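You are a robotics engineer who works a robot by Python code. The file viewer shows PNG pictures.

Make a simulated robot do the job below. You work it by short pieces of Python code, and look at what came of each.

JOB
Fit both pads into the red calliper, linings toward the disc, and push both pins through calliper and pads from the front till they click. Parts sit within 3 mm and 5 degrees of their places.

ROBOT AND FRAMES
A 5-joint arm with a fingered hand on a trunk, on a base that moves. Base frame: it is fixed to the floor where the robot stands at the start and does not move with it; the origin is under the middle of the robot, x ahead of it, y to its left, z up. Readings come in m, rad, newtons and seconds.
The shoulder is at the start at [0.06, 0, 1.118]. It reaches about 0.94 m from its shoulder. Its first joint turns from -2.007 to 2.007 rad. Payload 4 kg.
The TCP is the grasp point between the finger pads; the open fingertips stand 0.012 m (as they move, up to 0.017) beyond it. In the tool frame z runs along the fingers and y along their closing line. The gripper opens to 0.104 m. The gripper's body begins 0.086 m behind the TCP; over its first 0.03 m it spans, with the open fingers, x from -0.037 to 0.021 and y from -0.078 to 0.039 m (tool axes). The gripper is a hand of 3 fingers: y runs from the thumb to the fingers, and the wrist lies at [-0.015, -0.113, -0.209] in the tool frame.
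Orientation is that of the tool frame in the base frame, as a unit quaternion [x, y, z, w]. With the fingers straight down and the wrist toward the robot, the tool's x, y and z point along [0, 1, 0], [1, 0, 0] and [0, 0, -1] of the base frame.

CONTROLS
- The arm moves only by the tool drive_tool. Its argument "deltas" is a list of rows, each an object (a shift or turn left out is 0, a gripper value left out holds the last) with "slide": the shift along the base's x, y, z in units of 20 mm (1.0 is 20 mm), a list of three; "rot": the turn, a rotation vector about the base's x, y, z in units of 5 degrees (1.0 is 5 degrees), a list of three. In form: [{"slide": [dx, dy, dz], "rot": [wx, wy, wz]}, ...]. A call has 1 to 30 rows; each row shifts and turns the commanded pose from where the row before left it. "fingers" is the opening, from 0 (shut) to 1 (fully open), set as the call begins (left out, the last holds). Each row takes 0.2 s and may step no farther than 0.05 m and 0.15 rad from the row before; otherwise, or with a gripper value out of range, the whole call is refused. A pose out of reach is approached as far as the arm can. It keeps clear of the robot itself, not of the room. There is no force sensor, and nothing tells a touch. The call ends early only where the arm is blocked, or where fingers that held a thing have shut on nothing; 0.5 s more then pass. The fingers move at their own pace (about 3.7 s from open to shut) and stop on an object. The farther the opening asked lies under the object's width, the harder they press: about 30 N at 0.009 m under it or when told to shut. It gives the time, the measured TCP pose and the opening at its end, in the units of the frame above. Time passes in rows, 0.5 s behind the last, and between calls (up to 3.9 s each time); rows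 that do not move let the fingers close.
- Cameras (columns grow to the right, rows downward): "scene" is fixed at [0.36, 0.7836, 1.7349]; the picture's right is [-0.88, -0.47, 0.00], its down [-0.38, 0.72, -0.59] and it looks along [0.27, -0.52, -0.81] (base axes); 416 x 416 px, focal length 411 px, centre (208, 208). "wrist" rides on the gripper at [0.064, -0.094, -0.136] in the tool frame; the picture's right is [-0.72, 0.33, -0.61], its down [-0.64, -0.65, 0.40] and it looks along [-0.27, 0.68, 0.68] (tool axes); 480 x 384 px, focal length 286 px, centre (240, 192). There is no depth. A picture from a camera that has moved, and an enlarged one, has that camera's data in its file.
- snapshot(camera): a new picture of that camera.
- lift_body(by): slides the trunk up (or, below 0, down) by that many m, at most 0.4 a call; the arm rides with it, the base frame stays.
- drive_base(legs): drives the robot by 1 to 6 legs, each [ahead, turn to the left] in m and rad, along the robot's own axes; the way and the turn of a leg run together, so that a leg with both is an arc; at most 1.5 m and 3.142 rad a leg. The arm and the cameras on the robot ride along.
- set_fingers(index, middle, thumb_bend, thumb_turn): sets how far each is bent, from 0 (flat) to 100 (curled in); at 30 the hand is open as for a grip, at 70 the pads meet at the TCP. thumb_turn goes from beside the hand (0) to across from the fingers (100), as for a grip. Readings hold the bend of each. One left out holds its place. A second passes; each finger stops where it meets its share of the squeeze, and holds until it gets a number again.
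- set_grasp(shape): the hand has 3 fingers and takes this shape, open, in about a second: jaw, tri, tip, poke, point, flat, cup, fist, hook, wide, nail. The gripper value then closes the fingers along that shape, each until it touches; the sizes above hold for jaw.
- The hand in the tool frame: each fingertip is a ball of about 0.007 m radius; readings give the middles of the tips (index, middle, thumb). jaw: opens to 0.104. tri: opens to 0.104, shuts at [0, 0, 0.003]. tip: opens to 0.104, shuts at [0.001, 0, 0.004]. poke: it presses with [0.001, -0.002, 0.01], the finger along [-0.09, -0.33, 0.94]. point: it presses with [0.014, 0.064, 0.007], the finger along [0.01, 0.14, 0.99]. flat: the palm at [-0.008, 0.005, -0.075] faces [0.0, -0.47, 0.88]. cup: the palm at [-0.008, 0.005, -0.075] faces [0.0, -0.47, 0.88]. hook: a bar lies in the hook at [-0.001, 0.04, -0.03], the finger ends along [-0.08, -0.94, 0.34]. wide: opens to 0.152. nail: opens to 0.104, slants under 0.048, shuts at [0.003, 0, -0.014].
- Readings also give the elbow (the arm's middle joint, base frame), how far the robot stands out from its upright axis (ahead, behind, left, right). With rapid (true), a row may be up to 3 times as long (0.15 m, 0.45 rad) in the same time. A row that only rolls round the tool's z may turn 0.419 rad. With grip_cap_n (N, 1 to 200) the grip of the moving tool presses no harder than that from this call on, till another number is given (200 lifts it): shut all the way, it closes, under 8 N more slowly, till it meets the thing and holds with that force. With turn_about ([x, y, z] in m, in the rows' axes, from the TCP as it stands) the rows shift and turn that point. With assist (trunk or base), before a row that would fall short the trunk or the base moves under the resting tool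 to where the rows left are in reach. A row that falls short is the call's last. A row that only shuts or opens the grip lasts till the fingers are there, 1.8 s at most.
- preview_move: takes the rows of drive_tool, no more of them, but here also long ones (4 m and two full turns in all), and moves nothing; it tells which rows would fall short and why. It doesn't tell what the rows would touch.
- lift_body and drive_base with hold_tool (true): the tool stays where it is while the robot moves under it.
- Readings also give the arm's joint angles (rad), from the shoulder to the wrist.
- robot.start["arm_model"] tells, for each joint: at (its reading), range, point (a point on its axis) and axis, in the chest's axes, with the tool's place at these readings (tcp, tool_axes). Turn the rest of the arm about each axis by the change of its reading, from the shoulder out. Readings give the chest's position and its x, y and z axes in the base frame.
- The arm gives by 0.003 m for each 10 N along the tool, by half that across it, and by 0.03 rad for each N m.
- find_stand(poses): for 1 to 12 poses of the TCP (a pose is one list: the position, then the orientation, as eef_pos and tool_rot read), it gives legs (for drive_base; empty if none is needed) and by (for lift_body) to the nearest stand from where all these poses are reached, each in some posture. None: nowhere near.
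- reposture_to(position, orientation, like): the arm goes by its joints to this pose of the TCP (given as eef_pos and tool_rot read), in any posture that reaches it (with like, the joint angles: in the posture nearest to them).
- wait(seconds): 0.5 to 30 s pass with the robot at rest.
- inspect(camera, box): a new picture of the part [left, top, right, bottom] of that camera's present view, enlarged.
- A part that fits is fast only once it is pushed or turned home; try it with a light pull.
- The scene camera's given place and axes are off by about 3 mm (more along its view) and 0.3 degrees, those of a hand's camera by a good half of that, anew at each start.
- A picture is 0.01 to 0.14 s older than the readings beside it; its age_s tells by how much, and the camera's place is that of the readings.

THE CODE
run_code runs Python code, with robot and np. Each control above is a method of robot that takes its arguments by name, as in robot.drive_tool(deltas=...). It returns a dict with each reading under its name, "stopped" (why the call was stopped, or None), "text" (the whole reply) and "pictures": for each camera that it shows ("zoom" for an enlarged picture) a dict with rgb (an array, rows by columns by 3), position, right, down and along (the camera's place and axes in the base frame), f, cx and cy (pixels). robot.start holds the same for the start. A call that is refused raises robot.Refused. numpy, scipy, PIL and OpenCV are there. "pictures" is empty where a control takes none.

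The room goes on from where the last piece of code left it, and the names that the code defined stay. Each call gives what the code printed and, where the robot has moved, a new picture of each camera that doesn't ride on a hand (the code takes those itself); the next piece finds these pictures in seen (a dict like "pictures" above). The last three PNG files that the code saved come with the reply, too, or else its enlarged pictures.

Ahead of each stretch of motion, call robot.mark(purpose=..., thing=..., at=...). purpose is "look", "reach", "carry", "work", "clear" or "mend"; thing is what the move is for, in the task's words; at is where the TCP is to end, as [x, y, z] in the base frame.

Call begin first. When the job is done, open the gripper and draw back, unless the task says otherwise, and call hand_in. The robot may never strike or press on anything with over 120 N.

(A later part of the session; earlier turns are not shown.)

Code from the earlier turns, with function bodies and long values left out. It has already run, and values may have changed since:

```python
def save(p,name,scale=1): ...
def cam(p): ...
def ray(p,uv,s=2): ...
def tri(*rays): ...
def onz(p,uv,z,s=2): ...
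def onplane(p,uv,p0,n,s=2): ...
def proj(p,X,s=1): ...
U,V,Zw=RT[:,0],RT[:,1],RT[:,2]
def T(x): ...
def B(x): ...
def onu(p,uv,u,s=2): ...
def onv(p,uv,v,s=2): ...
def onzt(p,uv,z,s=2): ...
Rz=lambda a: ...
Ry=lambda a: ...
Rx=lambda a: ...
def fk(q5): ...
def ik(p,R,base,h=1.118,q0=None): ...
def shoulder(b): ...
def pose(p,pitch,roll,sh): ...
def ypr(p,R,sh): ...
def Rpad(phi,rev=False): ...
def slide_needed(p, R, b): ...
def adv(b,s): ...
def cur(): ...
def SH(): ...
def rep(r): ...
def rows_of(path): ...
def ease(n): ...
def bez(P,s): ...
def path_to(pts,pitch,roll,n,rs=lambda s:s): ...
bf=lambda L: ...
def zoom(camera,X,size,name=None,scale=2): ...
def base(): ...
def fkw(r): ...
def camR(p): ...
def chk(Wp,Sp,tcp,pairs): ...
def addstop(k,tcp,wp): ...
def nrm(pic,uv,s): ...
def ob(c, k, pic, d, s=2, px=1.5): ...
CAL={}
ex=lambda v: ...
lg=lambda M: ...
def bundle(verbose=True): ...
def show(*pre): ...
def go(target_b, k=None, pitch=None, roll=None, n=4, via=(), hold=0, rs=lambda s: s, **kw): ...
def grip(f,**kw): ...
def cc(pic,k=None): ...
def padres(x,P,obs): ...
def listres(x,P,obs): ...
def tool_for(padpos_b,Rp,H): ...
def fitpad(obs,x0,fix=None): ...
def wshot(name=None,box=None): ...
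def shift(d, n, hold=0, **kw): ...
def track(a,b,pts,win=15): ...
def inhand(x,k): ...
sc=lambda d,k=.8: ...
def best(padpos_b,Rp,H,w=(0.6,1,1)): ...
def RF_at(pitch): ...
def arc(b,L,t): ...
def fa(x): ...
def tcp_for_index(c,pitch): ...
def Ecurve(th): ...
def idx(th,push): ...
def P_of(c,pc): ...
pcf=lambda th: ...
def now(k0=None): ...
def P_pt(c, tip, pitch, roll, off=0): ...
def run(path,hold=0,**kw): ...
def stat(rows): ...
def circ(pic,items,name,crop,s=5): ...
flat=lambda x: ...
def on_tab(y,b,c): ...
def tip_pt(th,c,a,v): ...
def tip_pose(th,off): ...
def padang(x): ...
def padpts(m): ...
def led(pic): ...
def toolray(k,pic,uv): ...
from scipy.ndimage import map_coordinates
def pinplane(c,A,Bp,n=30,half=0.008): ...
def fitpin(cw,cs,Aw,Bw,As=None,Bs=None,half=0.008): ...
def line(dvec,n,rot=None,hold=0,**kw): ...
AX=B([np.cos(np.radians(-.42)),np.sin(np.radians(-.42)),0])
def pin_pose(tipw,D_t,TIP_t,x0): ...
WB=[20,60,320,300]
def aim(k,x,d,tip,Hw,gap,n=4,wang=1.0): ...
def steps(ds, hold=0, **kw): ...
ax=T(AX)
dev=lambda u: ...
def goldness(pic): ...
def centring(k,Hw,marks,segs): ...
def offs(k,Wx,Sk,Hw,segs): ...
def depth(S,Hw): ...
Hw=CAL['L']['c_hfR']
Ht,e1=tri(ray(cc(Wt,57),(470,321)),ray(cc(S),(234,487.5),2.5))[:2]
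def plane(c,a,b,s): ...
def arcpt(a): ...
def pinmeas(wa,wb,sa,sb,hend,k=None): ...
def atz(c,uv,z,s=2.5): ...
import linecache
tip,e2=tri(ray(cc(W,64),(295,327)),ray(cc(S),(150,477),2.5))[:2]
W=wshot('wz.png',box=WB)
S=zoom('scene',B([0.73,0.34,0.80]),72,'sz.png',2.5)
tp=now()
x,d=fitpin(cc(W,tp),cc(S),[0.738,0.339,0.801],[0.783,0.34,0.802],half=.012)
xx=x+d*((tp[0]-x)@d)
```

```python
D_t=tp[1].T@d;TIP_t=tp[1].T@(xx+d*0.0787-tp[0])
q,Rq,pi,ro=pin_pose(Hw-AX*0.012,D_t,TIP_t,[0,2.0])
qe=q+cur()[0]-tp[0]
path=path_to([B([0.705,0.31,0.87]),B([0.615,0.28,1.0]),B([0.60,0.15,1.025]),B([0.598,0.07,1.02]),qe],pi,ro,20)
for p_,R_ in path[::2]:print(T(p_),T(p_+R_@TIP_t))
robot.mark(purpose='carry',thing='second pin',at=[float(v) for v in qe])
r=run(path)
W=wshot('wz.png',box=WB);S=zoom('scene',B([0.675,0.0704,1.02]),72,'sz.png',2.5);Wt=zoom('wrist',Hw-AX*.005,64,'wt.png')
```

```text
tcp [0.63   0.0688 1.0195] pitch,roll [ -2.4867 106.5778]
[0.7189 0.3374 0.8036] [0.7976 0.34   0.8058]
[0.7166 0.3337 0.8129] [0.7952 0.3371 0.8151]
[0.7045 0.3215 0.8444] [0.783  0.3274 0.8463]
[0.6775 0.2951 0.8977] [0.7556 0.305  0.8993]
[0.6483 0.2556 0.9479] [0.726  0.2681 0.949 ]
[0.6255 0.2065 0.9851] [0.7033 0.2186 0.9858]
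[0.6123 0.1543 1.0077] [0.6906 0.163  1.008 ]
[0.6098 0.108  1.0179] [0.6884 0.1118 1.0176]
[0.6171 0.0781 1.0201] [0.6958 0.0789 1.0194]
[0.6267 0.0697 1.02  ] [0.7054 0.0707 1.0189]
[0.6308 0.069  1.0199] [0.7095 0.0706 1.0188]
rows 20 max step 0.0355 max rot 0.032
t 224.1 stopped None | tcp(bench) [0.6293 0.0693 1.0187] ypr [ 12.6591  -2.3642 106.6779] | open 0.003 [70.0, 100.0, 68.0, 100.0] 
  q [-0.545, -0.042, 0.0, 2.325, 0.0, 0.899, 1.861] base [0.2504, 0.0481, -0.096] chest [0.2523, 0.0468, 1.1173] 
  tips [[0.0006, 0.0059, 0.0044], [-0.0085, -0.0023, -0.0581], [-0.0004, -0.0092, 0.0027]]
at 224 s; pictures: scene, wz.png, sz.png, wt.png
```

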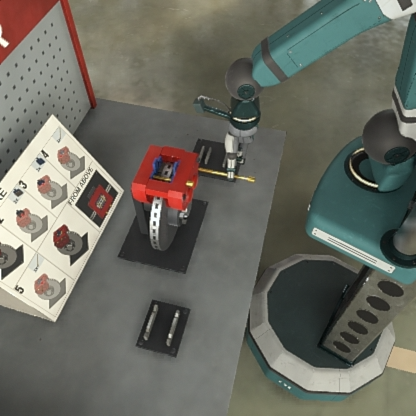

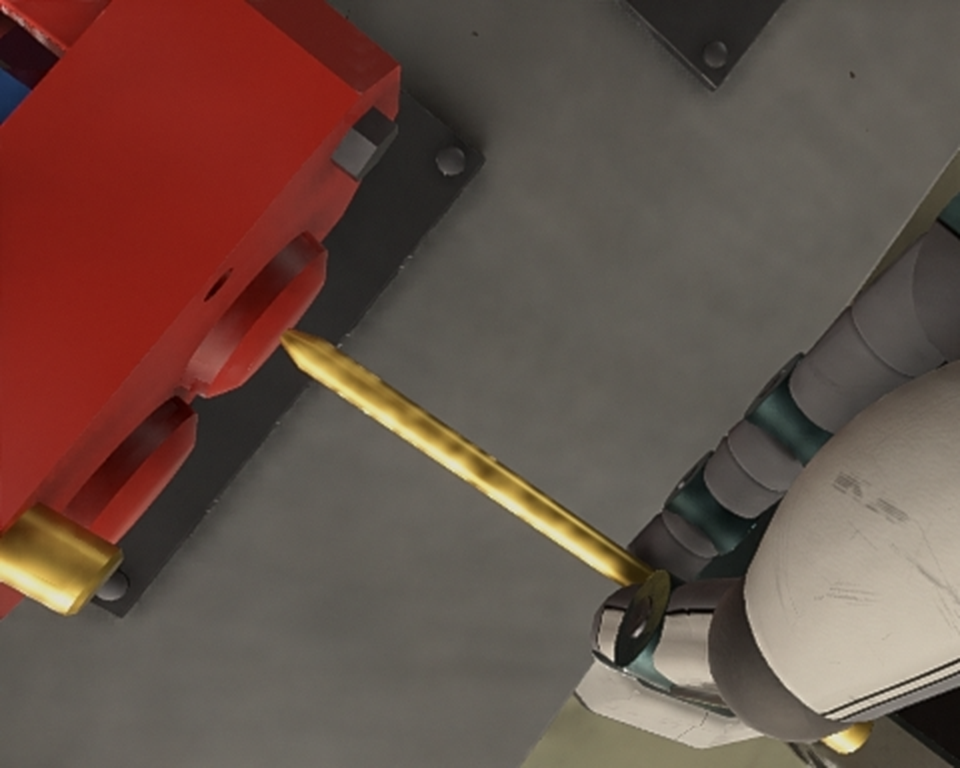

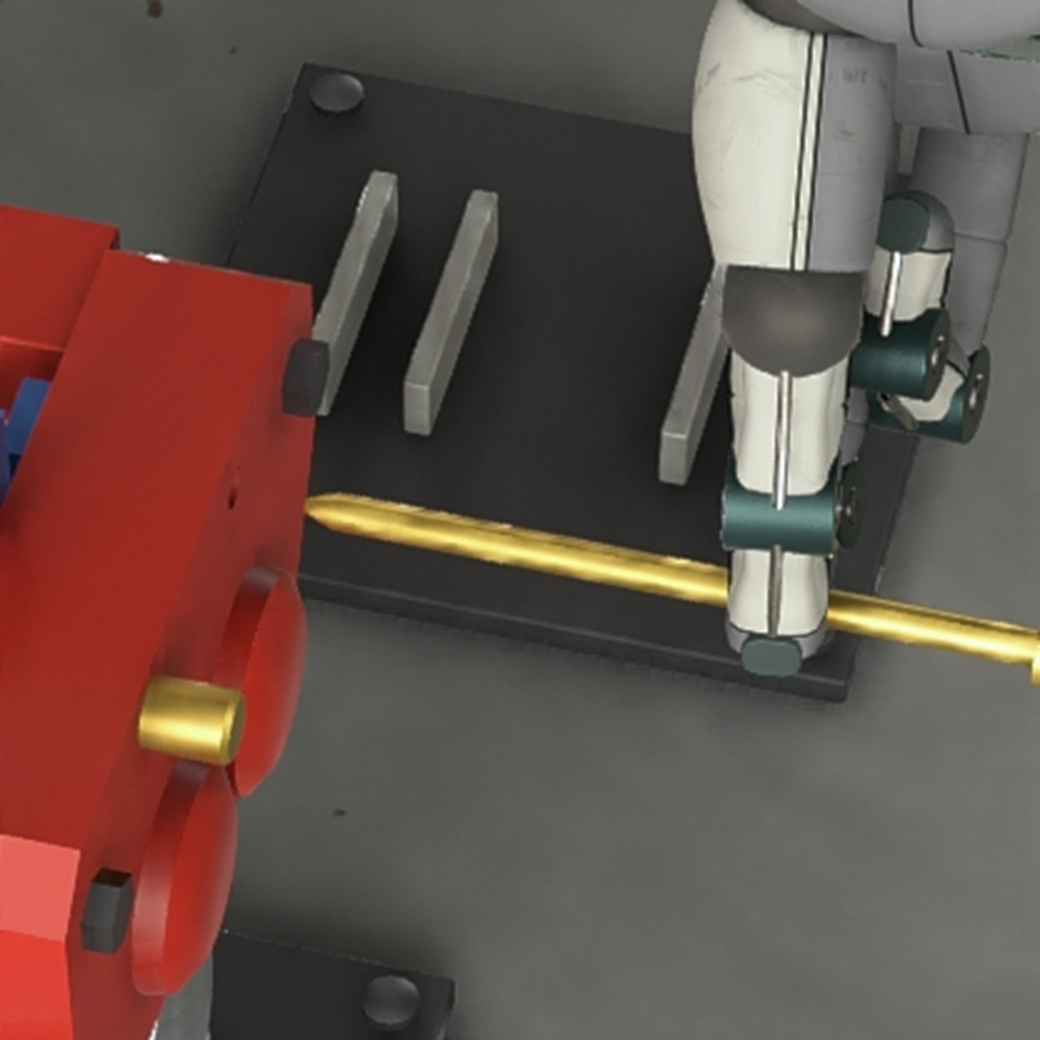

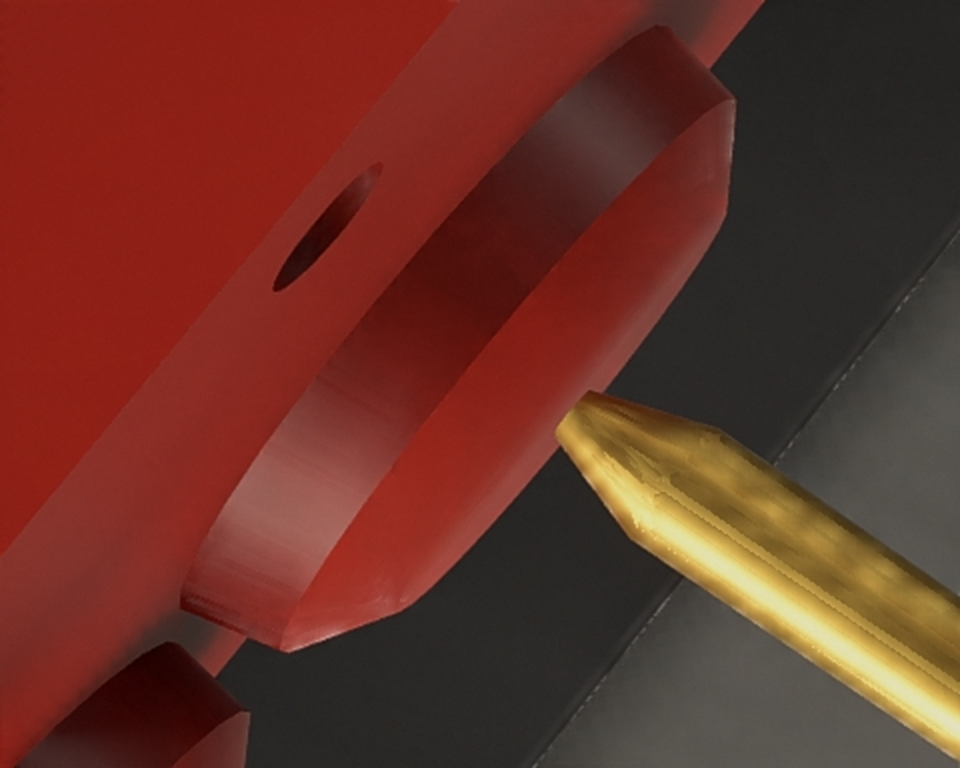

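```python
addstop(65,W['tcp'],W);ob('w',65,Wt,{'c_hfR':(328,227)},px=2);ob('w',65,W,{'c_plbR':(450,161)},px=1.5);bundle()
def tipcheck(k,hw,tw,ts):
    global Ht,tip,x,d
    Ht,e1=tri(ray(cc(Wt,k),hw),ray(cc(S),(234,487.5),2.5))[:2]
    tip,e2=tri(ray(cc(Wt,k),tw),ray(cc(S),ts,2.5))[:2]
    pp=CAL['P'][k][0];print('hole',T(Ht),e1,'tip-hole',T(tip-Ht),e2,'tcp',T(pp))
    b=Ht+AX*((pp-Ht)@AX)
    x,d=fitpin(cc(W,k),cc(S),T(b+AX*.016),T(tip-AX*.012),half=.008)
    print('axis-bore at face',T(x+d*((Ht-x)@U)/(d@U)-Ht),'at tip',T(x+d*((tip-x)@d)-Ht),'at pinch',T(x+d*((pp-x)@d)-b))
tipcheck(65,(328,227),(573,411),(306,507))
```

```text
cost 168.1578208517045 scene [ 0.0003 -0.0038 -0.0019] [ 0.0005 -0.0731 -0.201 ] mount [-0.004  -0.0011  0.0018] [ 0.1475  0.0604 -0.0508]
 outlier ('w', 62, 'p_r1') [3.0181 1.2532]
hole [0.7207 0.0703 1.0185] [0. 0.] tip-hole [-0.0119  0.0006 -0.0007] [0.0001 0.0001] tcp [0.63   0.0693 1.0186]
  pts 11 width 0.0052 rms px 0.67
  pts 30 width 0.0066 rms px 0.25
pin at [0.6714 0.071  1.0181] yaw -0.54 pitch up -0.28
axis-bore at face [ 0.      0.0003 -0.0006] at tip [-0.0119  0.0004 -0.0006] at pinch [ 0.      0.0004 -0.0002]
at 224 s; pictures: none, as the robot has not moved
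```

```python
robot.mark(purpose='work',thing='second pin',at=[float(v) for v in cur()[0]+AX*0.071])
r=steps([ax*.003+np.array([0,-.0002,.0003]),ax*.0045+np.array([0,-.0002,.0002]),ax*.003])
W=wshot('wz.png',box=WB);S=zoom('scene',B([0.675,0.0704,1.02]),72,'sz.png',2.5);Wt=zoom('wrist',Hw-AX*.005,64,'wt.png')
```

```text
rows 3 max step 0.0045 max rot 0.000
t 225.2 stopped None | tcp(bench) [0.6391 0.0672 1.0201] ypr [ 11.9185  -2.364  105.9379] | open 0.003 [70.0, 100.0, 68.0, 100.0] 
  q [-0.538, -0.017, 0.0, 2.297, 0.0, 0.902, 1.852] base [0.2504, 0.0481, -0.096] chest [0.2521, 0.0467, 1.1173] 
  tips [[0.0006, 0.0059, 0.0044], [-0.0085, -0.0023, -0.0581], [-0.0004, -0.0092, 0.0027]]
at 225 s; pictures: scene, wz.png, sz.png, wt.png
```

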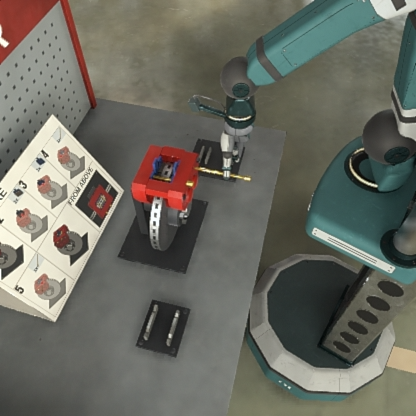

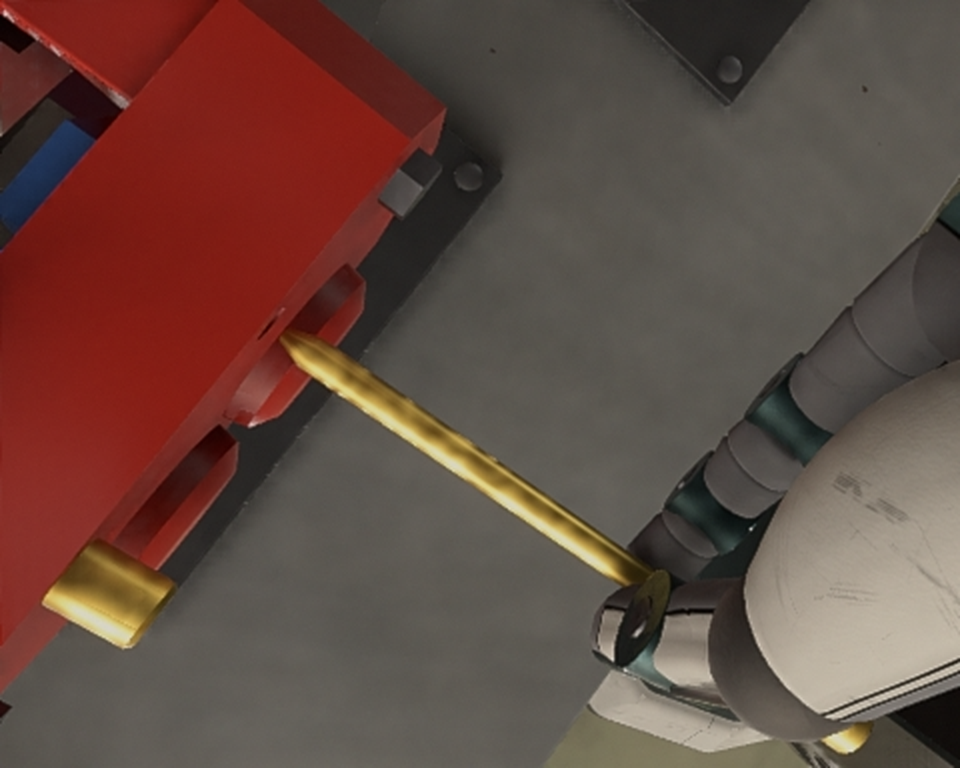

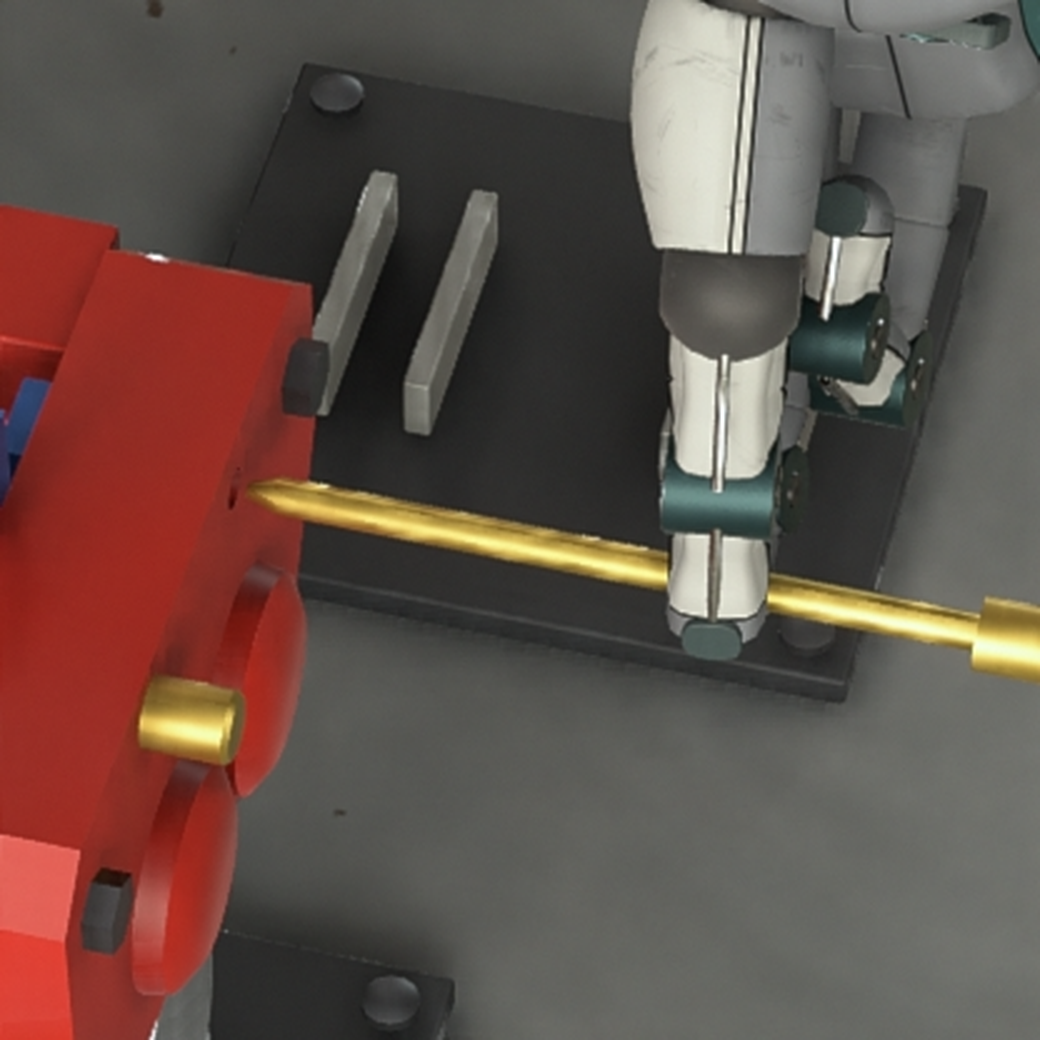

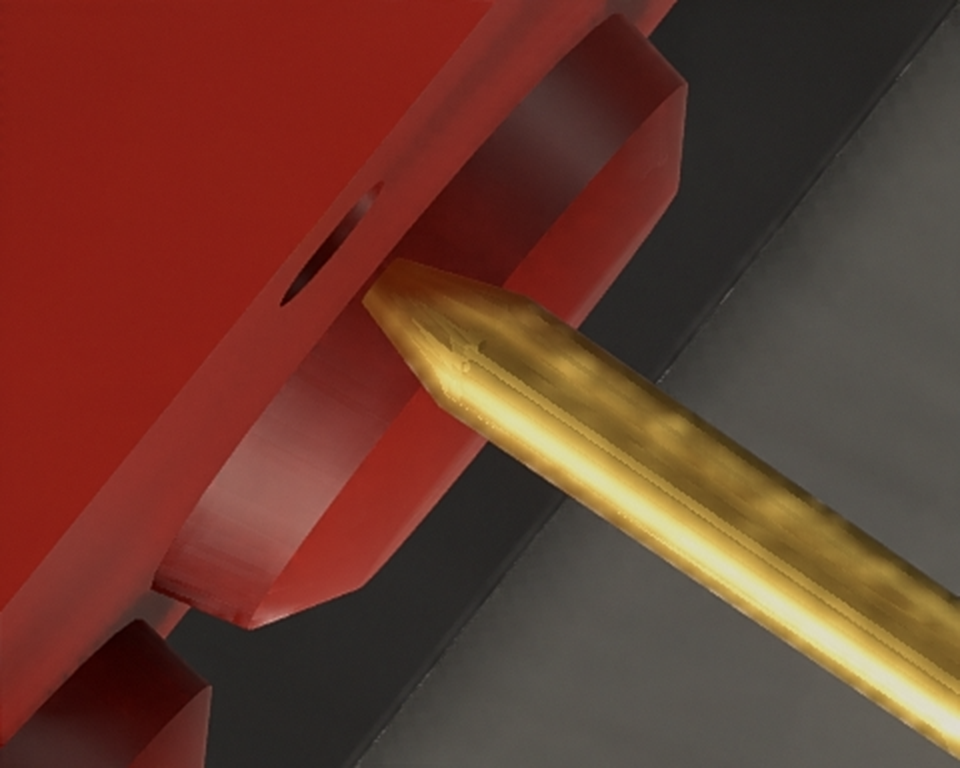

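```python
addstop(66,W['tcp'],W);ob('w',66,Wt,{'c_hfR':(332,244)},px=2);ob('w',66,W,{'c_plbR':(468,177)},px=1.5);bundle()
tipcheck(66,(332,244),(380,279),(247,490))
e=T(tip-Ht)
if np.hypot(e[1],e[2])<0.0007:
    r=steps([ax*.0025,ax*.003,ax*.003,ax*.0025])
    W=wshot('wz.png',box=WB);S=zoom('scene',B([0.675,0.0704,1.02]),72,'sz.png',2.5);depth(S,Hw)
```

```text
cost 171.8454432114666 scene [ 0.0003 -0.0038 -0.0019] [ 0.0008 -0.0733 -0.2012] mount [-0.004  -0.0011  0.0018] [ 0.1468  0.061  -0.0519]
 outlier ('w', 62, 'p_r1') [3.019  1.2532]
hole [0.7207 0.0703 1.0185] [0. 0.] tip-hole [-0.0023  0.0001  0.0001] [0.0001 0.0001] tcp [0.6393 0.0687 1.0204]
  pts 16 width 0.0057 rms px 0.18
  pts 30 width 0.0066 rms px 0.26
pin at [0.6809 0.0705 1.0187] yaw -0.27 pitch up -0.00
axis-bore at face [-0.      0.0001  0.0001] at tip [-0.0023  0.0001  0.0001] at pinch [-0.     -0.0001  0.0002]
rows 4 max step 0.0030 max rot 0.000
t 226.5 stopped None | tcp(bench) [0.6516 0.0678 1.0184] ypr [ 11.5709  -2.3638 105.5906] | open 0.0026 [68.0, 100.0, 68.0, 100.0] 
  q [-0.527, 0.014, 0.0, 2.262, 0.0, 0.906, 1.841] base [0.2504, 0.0481, -0.096] chest [0.2521, 0.0468, 1.1173] 
  tips [[0.0011, 0.0069, 0.0046], [-0.0085, -0.0023, -0.0581], [-0.0001, -0.008, 0.0013]]
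gold edges along the bore (mm from the face) [-124.2 -123.  -109.8  -75.8  -59.6  -53.8  -43.     1. ]
at 226 s; pictures: scene, wz.png, sz.png
```

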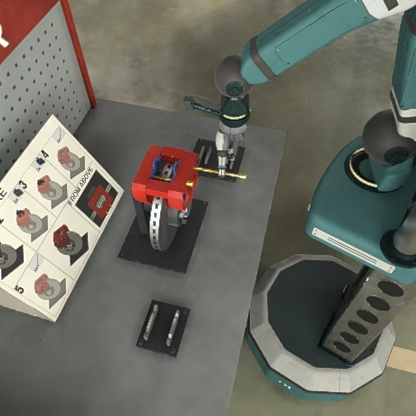

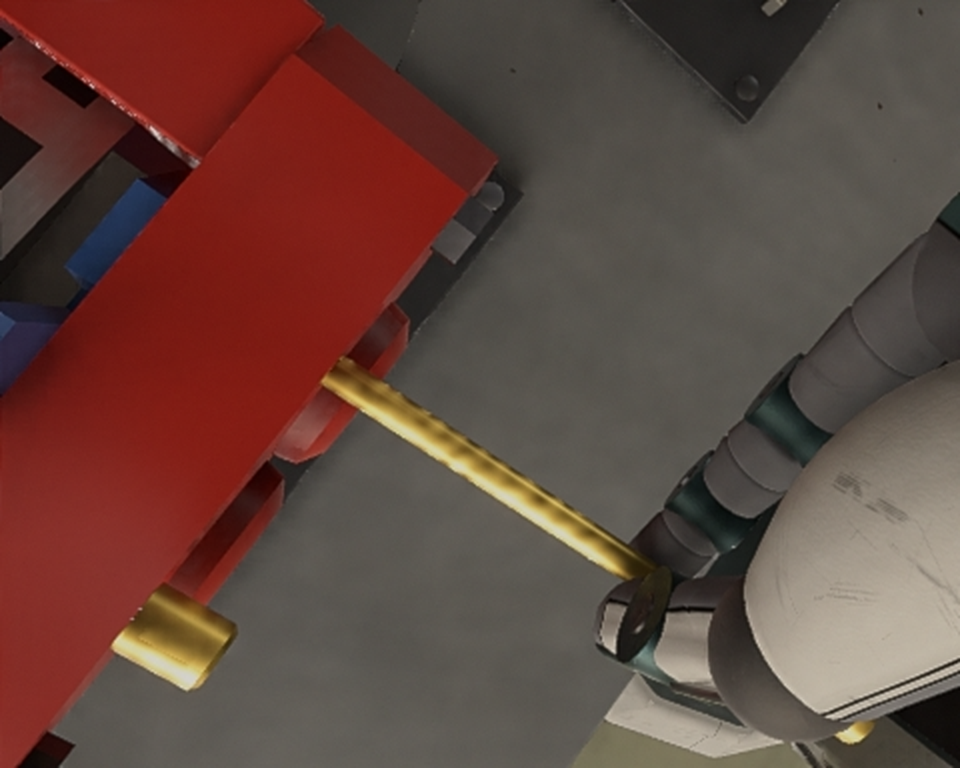

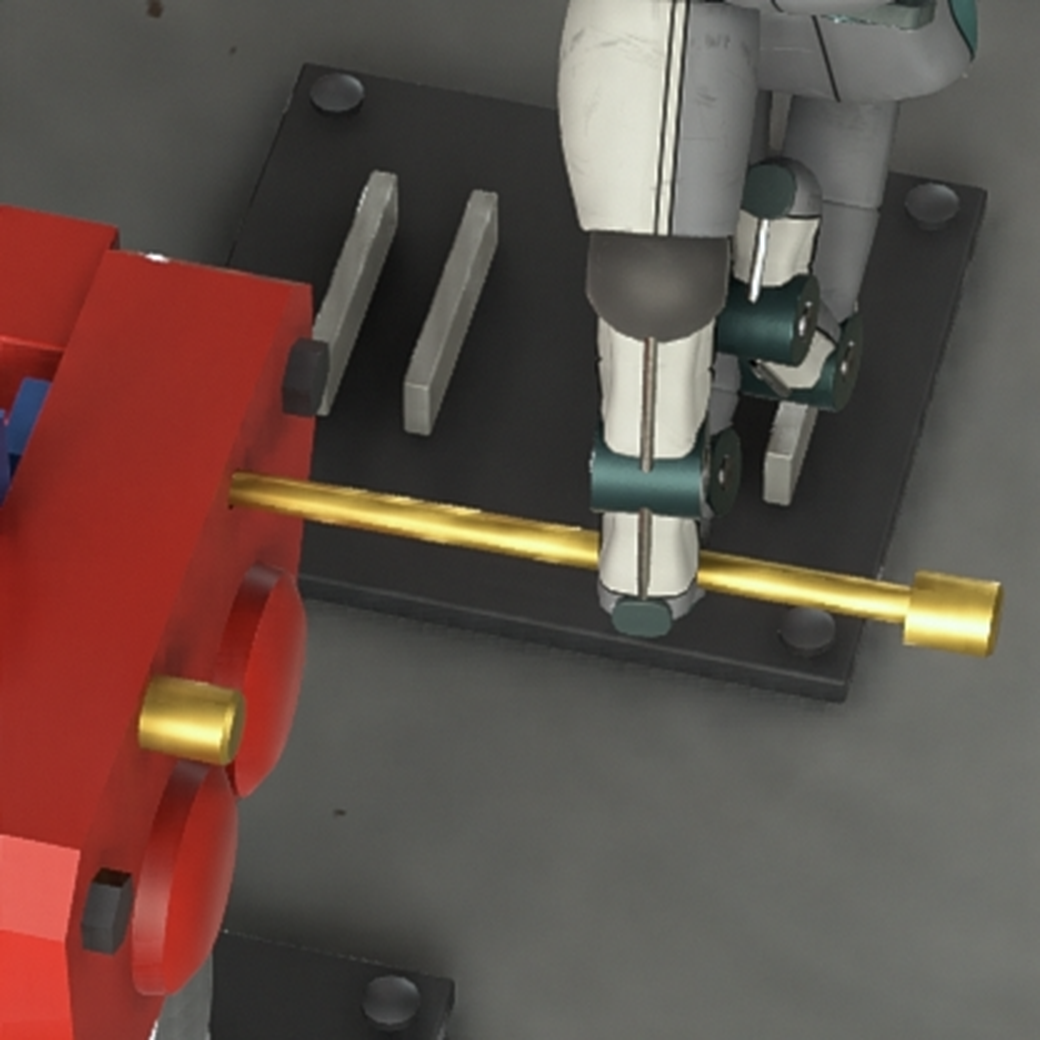

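```python
addstop(67,W['tcp'],W)
ob('w',67,W,{'c_plbR':(489,196)},px=2)
bundle()
k=67;pp=CAL['P'][k][0];b=Hw+AX*((pp-Hw)@AX)
print(T(pp),proj(cc(W,k),CAL['L']['c_hfL']-AX*.014)*2)
x,d=fitpin(cc(W,k),cc(S),T(b+AX*.016),T(Hw-AX*.004),half=.008)
print('axis-bore at face',T(x+d*((Hw-x)@U)/(d@U)-Hw),'at pinch',T(x+d*((pp-x)@d)-b),'tool',CAL['P'][k][1].T@(x+d*((pp-x)@d)-pp))
```

```text
cost 174.638706050035 scene [ 0.0003 -0.0038 -0.0019] [ 0.0011 -0.0735 -0.2007] mount [-0.004  -0.0012  0.0018] [ 0.1452  0.0615 -0.0526]
 outlier ('w', 62, 'p_r1') [3.0179 1.2533]
[0.6509 0.0676 1.0194] [218.2065 658.9236]
  pts 18 width 0.0044 rms px 0.18
  pts 30 width 0.0067 rms px 0.16
pin at [0.6918 0.0682 1.0169] yaw 1.21 pitch up 0.05
axis-bore at face [-0.     -0.0014 -0.0015] at pinch [-0.     -0.0034 -0.0016] tool [0.0001 0.0017 0.0019]
at 226 s; pictures: none, as the robot has not moved
```

```python
def wline(W,a,b,hw=16):
    im=W['rgb'].astype(float);g=(im[...,0]-im[...,2])/(im[...,0]+im[...,2]+1)
    a=np.array(a)/2;b=np.array(b)/2;t=(b-a)/np.linalg.norm(b-a);n=np.array([-t[1],t[0]]);P=[];ws=[]
    for s in np.linspace(0,1,25):
        c=a+(b-a)*s;o=np.arange(-hw,hw,.1);q=c+o[:,None]*n
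        v=map_coordinates(g,[q[:,1]-.5,q[:,0]-.5],order=1)>0.22
        i=np.flatnonzero(v)
        if len(i) and i[0]>0 and i[-1]<len(o)-1:P.append(c+n*(o[i[0]]+o[i[-1]])/2);ws.append(o[i[-1]]-o[i[0]])
    P=np.array(P);m=P.mean(0);t=np.linalg.svd(P-m)[2][0];print(len(P),np.mean(ws),np.std(ws));return (m-50*t)*2,(m+50*t)*2
def pinaxis(k,a,b):
    pp=CAL['P'][k][0];bb=Hw+AX*((pp-Hw)@AX)
    n1,d1=plane(cc(W,k),*wline(W,a,b),2);n2,d2=pinplane(cc(S),bb-AX*.036,Hw-AX*.004,half=.008)
    d=np.cross(n1,n2);d/=np.linalg.norm(d);d*=np.sign(d@U);x=np.linalg.solve(np.array([n1,n2,U]),[d1,d2,0.69])
    print('dir',T(d),'axis-bore at face',T(x+d*((Hw-x)@U)/(d@U)-Hw),'at pinch',T(x+d*((pp-x)@d)-bb),'tool',CAL['P'][k][1].T@(x+d*((pp-x)@d)-pp));return x,d
x,d=pinaxis(67,(430,433),(610,548))
```

```text
25 13.935999999999948 2.8055487876705945
  pts 25 width 0.0067 rms px 0.18
dir [0.9994 0.0325 0.015 ] axis-bore at face [-0.     -0.0008 -0.0007] at pinch [ 0.     -0.0036 -0.0018] tool [0.0002 0.0019 0.002 ]
at 226 s; pictures: none, as the robot has not moved
```

```python
r=steps([ax*.002+np.array([0,.001,.0003]),ax*.004+np.array([0,.0005,0]),ax*.005,ax*.005,ax*.004])
W=wshot('wz.png',box=WB);S=zoom('scene',B([0.70,0.0704,1.02]),84,'sz.png',2.5);depth(S,Hw)
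```

```text
rows 5 max step 0.0050 max rot 0.000
t 227.9 stopped None | tcp(bench) [0.6707 0.0694 1.0198] ypr [ 11.2092  -2.3979 105.3373] | open 0.0031 [68.0, 100.0, 68.0, 100.0] 
  q [-0.524, 0.066, 0.0, 2.197, 0.0, 0.918, 1.838] base [0.2504, 0.0481, -0.096] chest [0.2523, 0.0469, 1.1173] 
  tips [[0.0011, 0.0069, 0.0046], [-0.0085, -0.0023, -0.0581], [-0.0001, -0.008, 0.0013]]
gold edges along the bore (mm from the face) [-104.   -55.8  -39.6    1.    63.6   63.8]
at 228 s; pictures: scene, wz.png, sz.png
```

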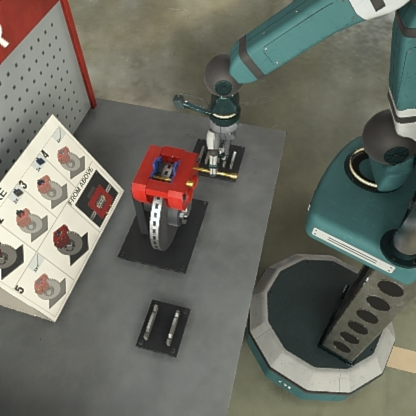

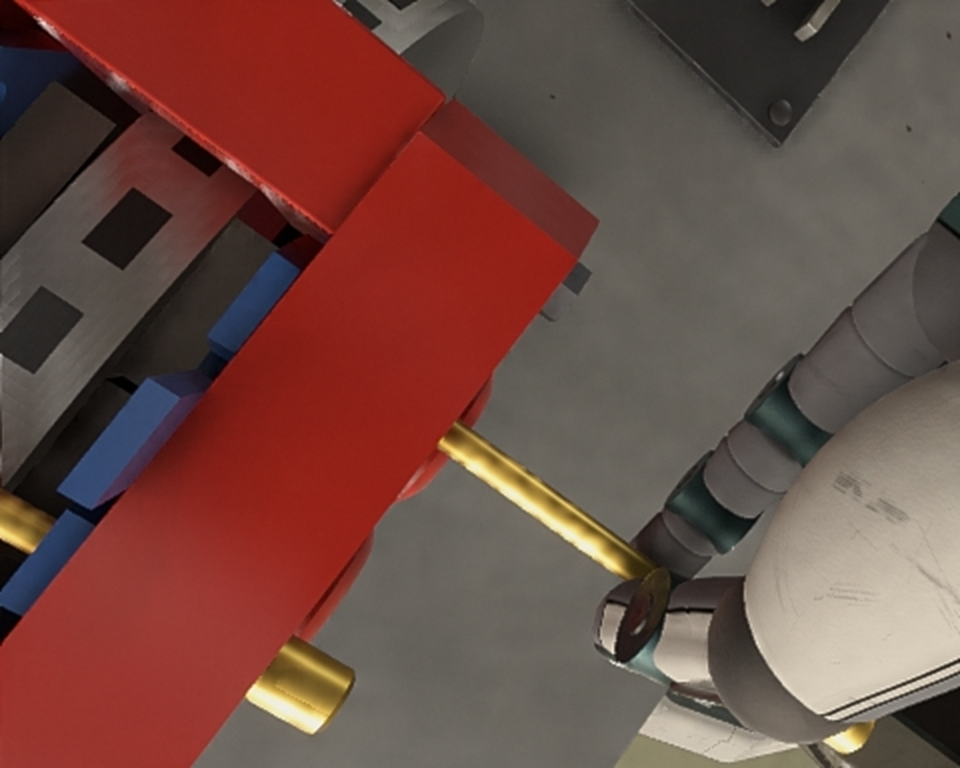

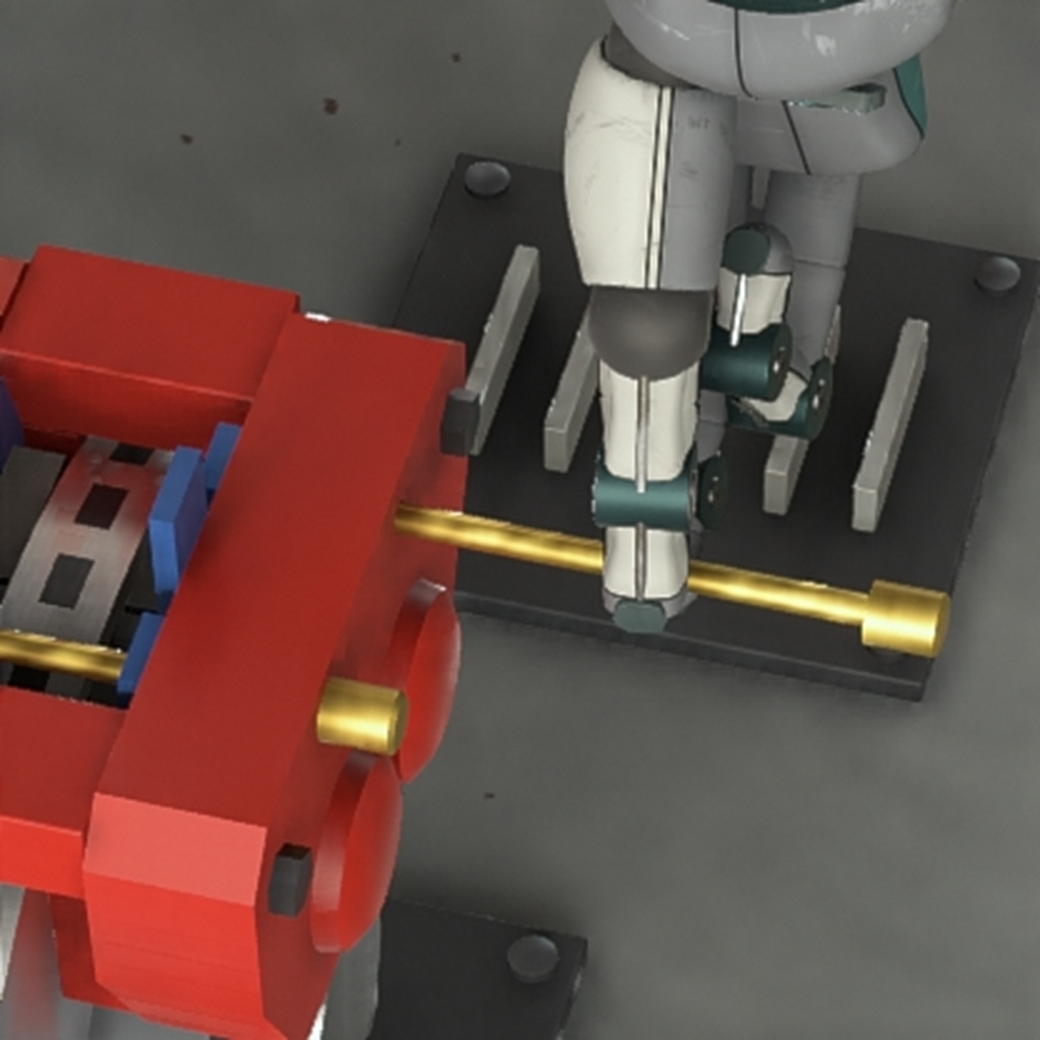

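```python
r=steps([ax*.003,ax*.004,ax*.005,ax*.005,ax*.005,ax*.004,ax*.003,ax*.002])
W=wshot('wz.png',box=WB);S=zoom('scene',B([0.73,0.0704,1.02]),100,'sz.png',2.5);depth(S,Hw)
```

```text
rows 8 max step 0.0050 max rot 0.000
t 229.8 stopped None | tcp(bench) [0.7009 0.0684 1.0182] ypr [ 10.115   -2.3607 104.2448] | open 0.003 [69.0, 100.0, 68.0, 100.0] 
  q [-0.504, 0.147, 0.0, 2.101, 0.0, 0.935, 1.819] base [0.2504, 0.0481, -0.094] chest [0.2517, 0.0467, 1.1173] 
  tips [[0.0011, 0.0069, 0.0046], [-0.0085, -0.0023, -0.0581], [-0.0012, -0.0087, 0.0017]]
gold edges along the bore (mm from the face) [-75.8 -74.2 -44.6 -41.8 -37.  -27.2 -10.6   1.8  45.8  57.6]
at 230 s; pictures: scene, wz.png, sz.png
```

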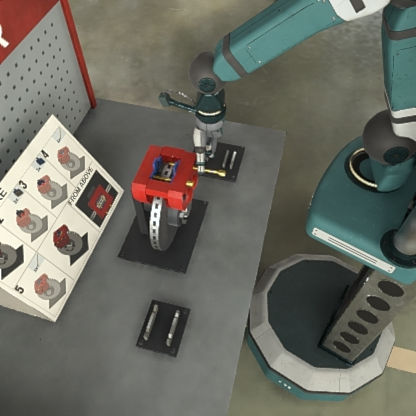

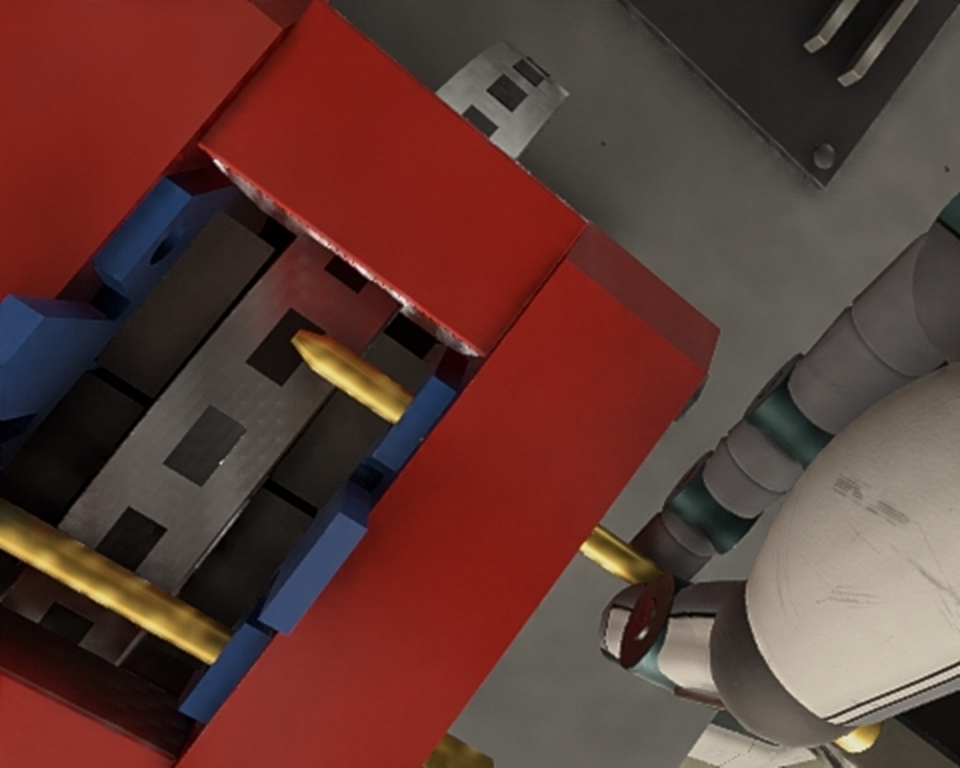

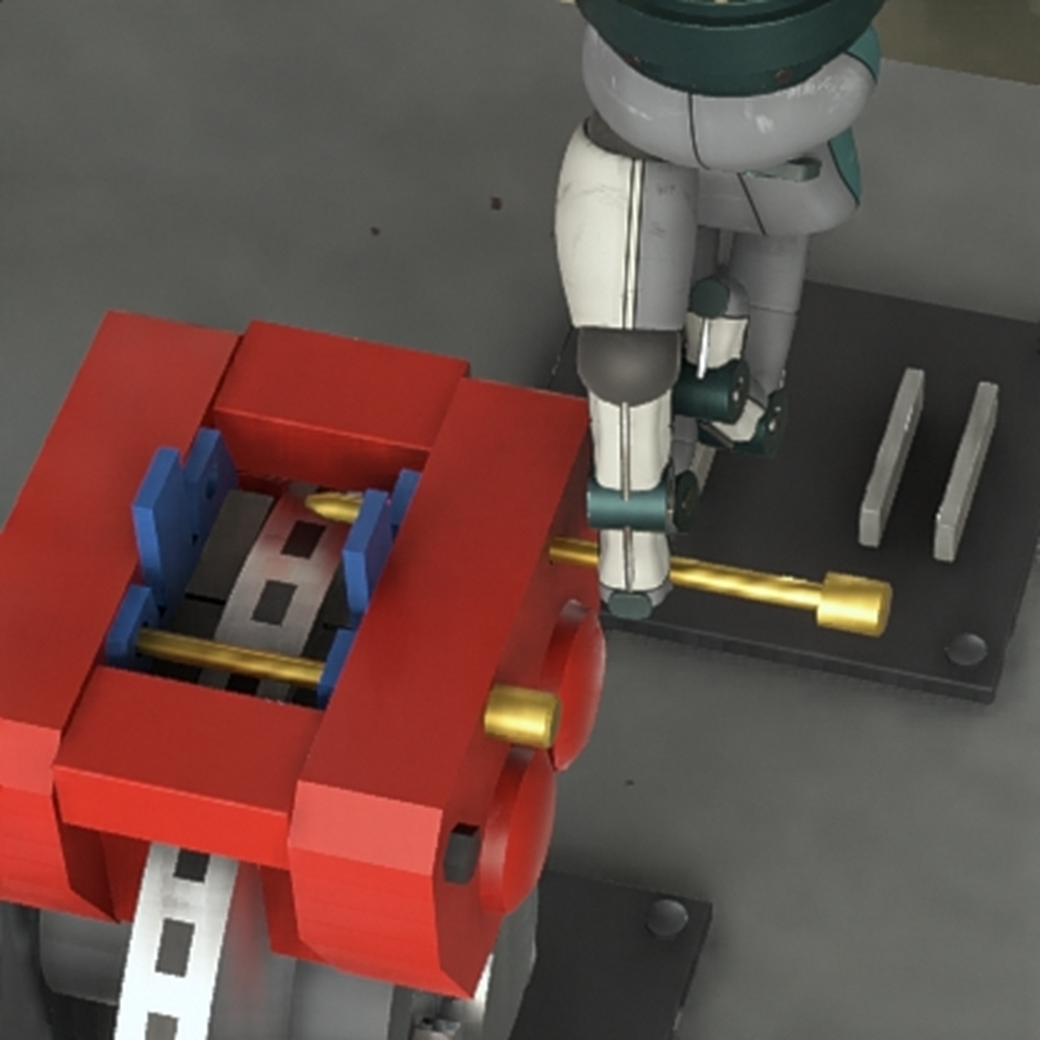

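```python
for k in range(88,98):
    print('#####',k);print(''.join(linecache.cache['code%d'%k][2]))
for k in range(45,54):
    if k in CAL['P']:print(k,T(CAL['P'][k][0]-CAL['L']['c_hfL']),np.degrees(ypr(*CAL['P'][k],SH())))
for n_ in ('W46','W47','W48','W49','W50','W51','W52','W53'):
    t_=globals()[n_]['tcp'];print(n_,T(t_[0]-CAL['L']['c_hfL']),np.degrees(ypr(*t_,SH())))
```

```text
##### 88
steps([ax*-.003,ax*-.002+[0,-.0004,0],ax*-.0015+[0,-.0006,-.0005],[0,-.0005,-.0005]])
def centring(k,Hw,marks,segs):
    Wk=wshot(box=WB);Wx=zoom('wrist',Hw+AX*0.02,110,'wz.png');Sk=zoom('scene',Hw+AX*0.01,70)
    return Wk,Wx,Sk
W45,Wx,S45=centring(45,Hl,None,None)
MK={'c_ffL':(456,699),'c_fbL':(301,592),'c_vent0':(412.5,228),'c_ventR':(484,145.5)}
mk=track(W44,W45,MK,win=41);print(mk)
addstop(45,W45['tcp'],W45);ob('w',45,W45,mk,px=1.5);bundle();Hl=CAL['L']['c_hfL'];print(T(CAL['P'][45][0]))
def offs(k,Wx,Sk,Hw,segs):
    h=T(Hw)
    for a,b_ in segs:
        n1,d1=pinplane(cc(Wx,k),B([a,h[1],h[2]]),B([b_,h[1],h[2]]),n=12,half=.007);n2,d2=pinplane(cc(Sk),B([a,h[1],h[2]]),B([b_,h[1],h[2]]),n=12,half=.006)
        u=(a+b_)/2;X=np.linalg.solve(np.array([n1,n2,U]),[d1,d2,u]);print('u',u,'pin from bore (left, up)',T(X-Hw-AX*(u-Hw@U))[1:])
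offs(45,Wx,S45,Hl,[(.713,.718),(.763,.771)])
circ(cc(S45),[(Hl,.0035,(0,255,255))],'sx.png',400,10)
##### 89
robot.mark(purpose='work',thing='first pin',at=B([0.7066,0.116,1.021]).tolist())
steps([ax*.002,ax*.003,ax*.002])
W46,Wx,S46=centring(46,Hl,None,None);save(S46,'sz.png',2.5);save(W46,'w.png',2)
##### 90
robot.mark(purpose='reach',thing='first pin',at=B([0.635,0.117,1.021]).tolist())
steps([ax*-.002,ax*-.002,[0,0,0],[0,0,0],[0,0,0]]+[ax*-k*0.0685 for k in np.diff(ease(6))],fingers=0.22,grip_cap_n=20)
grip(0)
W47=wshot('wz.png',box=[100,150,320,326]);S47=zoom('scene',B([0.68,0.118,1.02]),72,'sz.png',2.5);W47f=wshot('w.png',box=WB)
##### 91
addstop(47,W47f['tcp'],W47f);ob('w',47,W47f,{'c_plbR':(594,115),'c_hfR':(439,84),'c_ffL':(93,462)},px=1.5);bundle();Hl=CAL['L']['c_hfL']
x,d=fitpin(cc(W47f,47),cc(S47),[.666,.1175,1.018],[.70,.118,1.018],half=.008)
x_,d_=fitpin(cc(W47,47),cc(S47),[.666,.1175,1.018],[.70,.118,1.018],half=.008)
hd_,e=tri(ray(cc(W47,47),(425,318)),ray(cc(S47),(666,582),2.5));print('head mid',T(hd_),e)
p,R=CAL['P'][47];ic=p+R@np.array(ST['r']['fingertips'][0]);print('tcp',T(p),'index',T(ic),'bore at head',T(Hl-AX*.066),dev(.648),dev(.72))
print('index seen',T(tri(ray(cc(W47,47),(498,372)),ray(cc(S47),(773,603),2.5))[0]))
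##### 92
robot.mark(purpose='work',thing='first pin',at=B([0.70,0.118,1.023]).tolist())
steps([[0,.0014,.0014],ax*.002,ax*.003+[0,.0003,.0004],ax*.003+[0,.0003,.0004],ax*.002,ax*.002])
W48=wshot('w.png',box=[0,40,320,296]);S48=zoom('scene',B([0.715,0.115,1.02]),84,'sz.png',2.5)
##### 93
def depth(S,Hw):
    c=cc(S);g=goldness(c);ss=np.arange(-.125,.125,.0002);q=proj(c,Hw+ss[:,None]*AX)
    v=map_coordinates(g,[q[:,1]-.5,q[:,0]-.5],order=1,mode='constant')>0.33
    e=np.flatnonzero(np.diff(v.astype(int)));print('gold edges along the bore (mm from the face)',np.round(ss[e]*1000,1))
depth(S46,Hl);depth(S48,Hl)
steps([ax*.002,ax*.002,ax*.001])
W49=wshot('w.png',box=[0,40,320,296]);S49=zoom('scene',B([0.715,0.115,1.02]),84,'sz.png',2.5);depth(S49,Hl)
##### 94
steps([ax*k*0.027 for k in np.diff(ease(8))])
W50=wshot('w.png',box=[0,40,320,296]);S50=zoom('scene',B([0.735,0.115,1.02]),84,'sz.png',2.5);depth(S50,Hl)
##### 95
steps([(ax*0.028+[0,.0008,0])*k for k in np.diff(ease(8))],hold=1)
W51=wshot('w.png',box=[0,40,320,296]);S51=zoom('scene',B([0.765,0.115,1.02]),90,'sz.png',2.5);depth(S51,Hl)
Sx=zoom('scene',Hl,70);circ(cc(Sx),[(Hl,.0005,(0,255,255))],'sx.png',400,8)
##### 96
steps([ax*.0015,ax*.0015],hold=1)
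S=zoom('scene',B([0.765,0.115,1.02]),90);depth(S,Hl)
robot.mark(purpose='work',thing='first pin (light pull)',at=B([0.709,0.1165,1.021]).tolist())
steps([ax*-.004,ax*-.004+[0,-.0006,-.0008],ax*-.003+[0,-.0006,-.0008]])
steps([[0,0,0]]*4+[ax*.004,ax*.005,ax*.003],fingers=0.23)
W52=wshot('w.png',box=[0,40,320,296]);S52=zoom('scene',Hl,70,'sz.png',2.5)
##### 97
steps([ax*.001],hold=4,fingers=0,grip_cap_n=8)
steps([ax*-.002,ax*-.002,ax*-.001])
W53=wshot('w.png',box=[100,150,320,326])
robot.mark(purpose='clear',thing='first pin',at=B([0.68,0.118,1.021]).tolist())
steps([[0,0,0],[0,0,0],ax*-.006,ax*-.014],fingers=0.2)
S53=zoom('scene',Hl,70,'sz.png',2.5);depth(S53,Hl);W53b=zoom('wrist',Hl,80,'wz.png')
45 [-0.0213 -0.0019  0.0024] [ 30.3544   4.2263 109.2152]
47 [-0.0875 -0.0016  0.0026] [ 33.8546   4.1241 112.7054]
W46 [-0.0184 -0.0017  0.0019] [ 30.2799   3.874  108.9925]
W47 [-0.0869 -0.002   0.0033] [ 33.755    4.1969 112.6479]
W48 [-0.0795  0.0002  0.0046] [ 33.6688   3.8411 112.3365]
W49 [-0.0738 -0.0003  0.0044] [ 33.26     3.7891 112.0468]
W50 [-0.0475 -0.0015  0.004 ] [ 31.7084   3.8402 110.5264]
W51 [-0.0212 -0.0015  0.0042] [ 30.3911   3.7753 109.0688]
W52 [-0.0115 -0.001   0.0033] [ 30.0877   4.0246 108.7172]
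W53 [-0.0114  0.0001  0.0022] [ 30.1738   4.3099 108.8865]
at 230 s; pictures: none, as the robot has not moved
```

```python
p0,R0_=cur();sh=SH();y0,pi0,ro0=ypr(p0,R0_,sh)
MK={'c_vent0':(205,444),'c_ventR':(286,346),'c_ventL':(130,540)}
print({k:proj(cc(W,now()),CAL['L'][k])*2 for k in list(MK)+['c_brR','c_bfR']})
addstop(68,W['tcp'],W);ob('w',68,W,{'c_vent0':(205,444),'c_ventR':(286,346),'c_brR':(204,148)},px=2.5);bundle()
tp=CAL['P'][68];print(T(tp[0]),T(p0))
goal=Hw+B([-.0875,.0002,.0042]);dl=T(goal-tp[0]);print(dl)
path=[]
for s in [0,0,0,0]+list(ease(8))[1:]:
    p_=p0+B(np.array([dl[0]*s,dl[1]*s,dl[2]*s]));pi_=pi0+(np.radians(4.2)-pi0)*s;hd=(ro0-y0)+(np.radians(78.9)-(ro0-y0))*s;ro=ro0
    for _ in range(4): ro=ypr(p_,pose(p_,pi_,ro,sh),sh)[0]+hd
    path.append((p_,pose(p_,pi_,ro,sh)))
robot.mark(purpose='reach',thing='second pin',at=[float(v) for v in goal])
r=run(path,fingers=0.22,grip_cap_n=20)
S=zoom('scene',B([0.70,0.0704,1.02]),84);depth(S,Hw)
c=cc(S);g=goldness(c);q_=proj(c,Hw+np.array([-.0775,-.070])[:,None]*AX);gv=map_coordinates(g,[q_[:,1]-.5,q_[:,0]-.5],order=1);print(gv)
if gv[0]<0.33<gv[1]: r=grip(0)
W=wshot('w.png',box=WB);Wt=wshot('wz.png',box=[100,150,320,326]);S=zoom('scene',B([0.68,0.0704,1.02]),72,'sz.png',2.5);depth(S,Hw)
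```

```text
{'c_vent0': array([202.5276, 445.9323]), 'c_ventR': array([282.9503, 346.6881]), 'c_ventL': array([123.5545, 546.7211]), 'c_brR': array([195.1959, 141.9912]), 'c_bfR': array([281.1846,  23.317 ])}
cost 180.82146910015052 scene [ 0.0003 -0.0037 -0.002 ] [-0.0004 -0.0773 -0.2048] mount [-0.004  -0.0012  0.0018] [ 0.1431  0.0622 -0.0524]
 outlier ('w', 62, 'p_r1') [3.021  1.2532]
[0.7008 0.0694 1.0192] [0.7009 0.0684 1.0182]
[-0.0676  0.0011  0.0035]
rows 11 max step 0.0113 max rot 0.020
t 233.1 stopped None | tcp(bench) [0.6349 0.0705 1.0232] ypr [ 12.5375   4.0969 104.7007] | open 0.0228 [60.0, 93.0, 61.0, 100.0] 
  q [-0.543, -0.105, 0.0, 2.386, 0.0, 0.787, 1.824] base [0.2504, 0.0481, -0.096] chest [0.2521, 0.0467, 1.1173] 
  tips [[-0.0002, 0.0189, 0.0038], [-0.008, -0.0035, -0.0483], [0.0, -0.0195, 0.0028]]
gold edges along the bore (mm from the face) [-75.2   0.8  45.6  58.4]
[0.0554 0.4937]
t 234.4 stopped None | tcp(bench) [0.6348 0.0704 1.0231] ypr [ 12.4775   3.9949 104.606 ] | open 0.0 [70.0, 93.0, 70.0, 100.0] 
  q [-0.543, -0.103, 0.0, 2.388, 0.0, 0.787, 1.824] base [0.2504, 0.0481, -0.096] chest [0.2521, 0.0468, 1.1173] 
  tips [[0.0024, 0.0037, 0.0043], [-0.008, -0.0035, -0.0483], [0.0005, -0.0063, 0.0026]]
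gold edges along the bore (mm from the face) [-75.4   0.8]
at 234 s; pictures: scene, w.png, wz.png, sz.png
```

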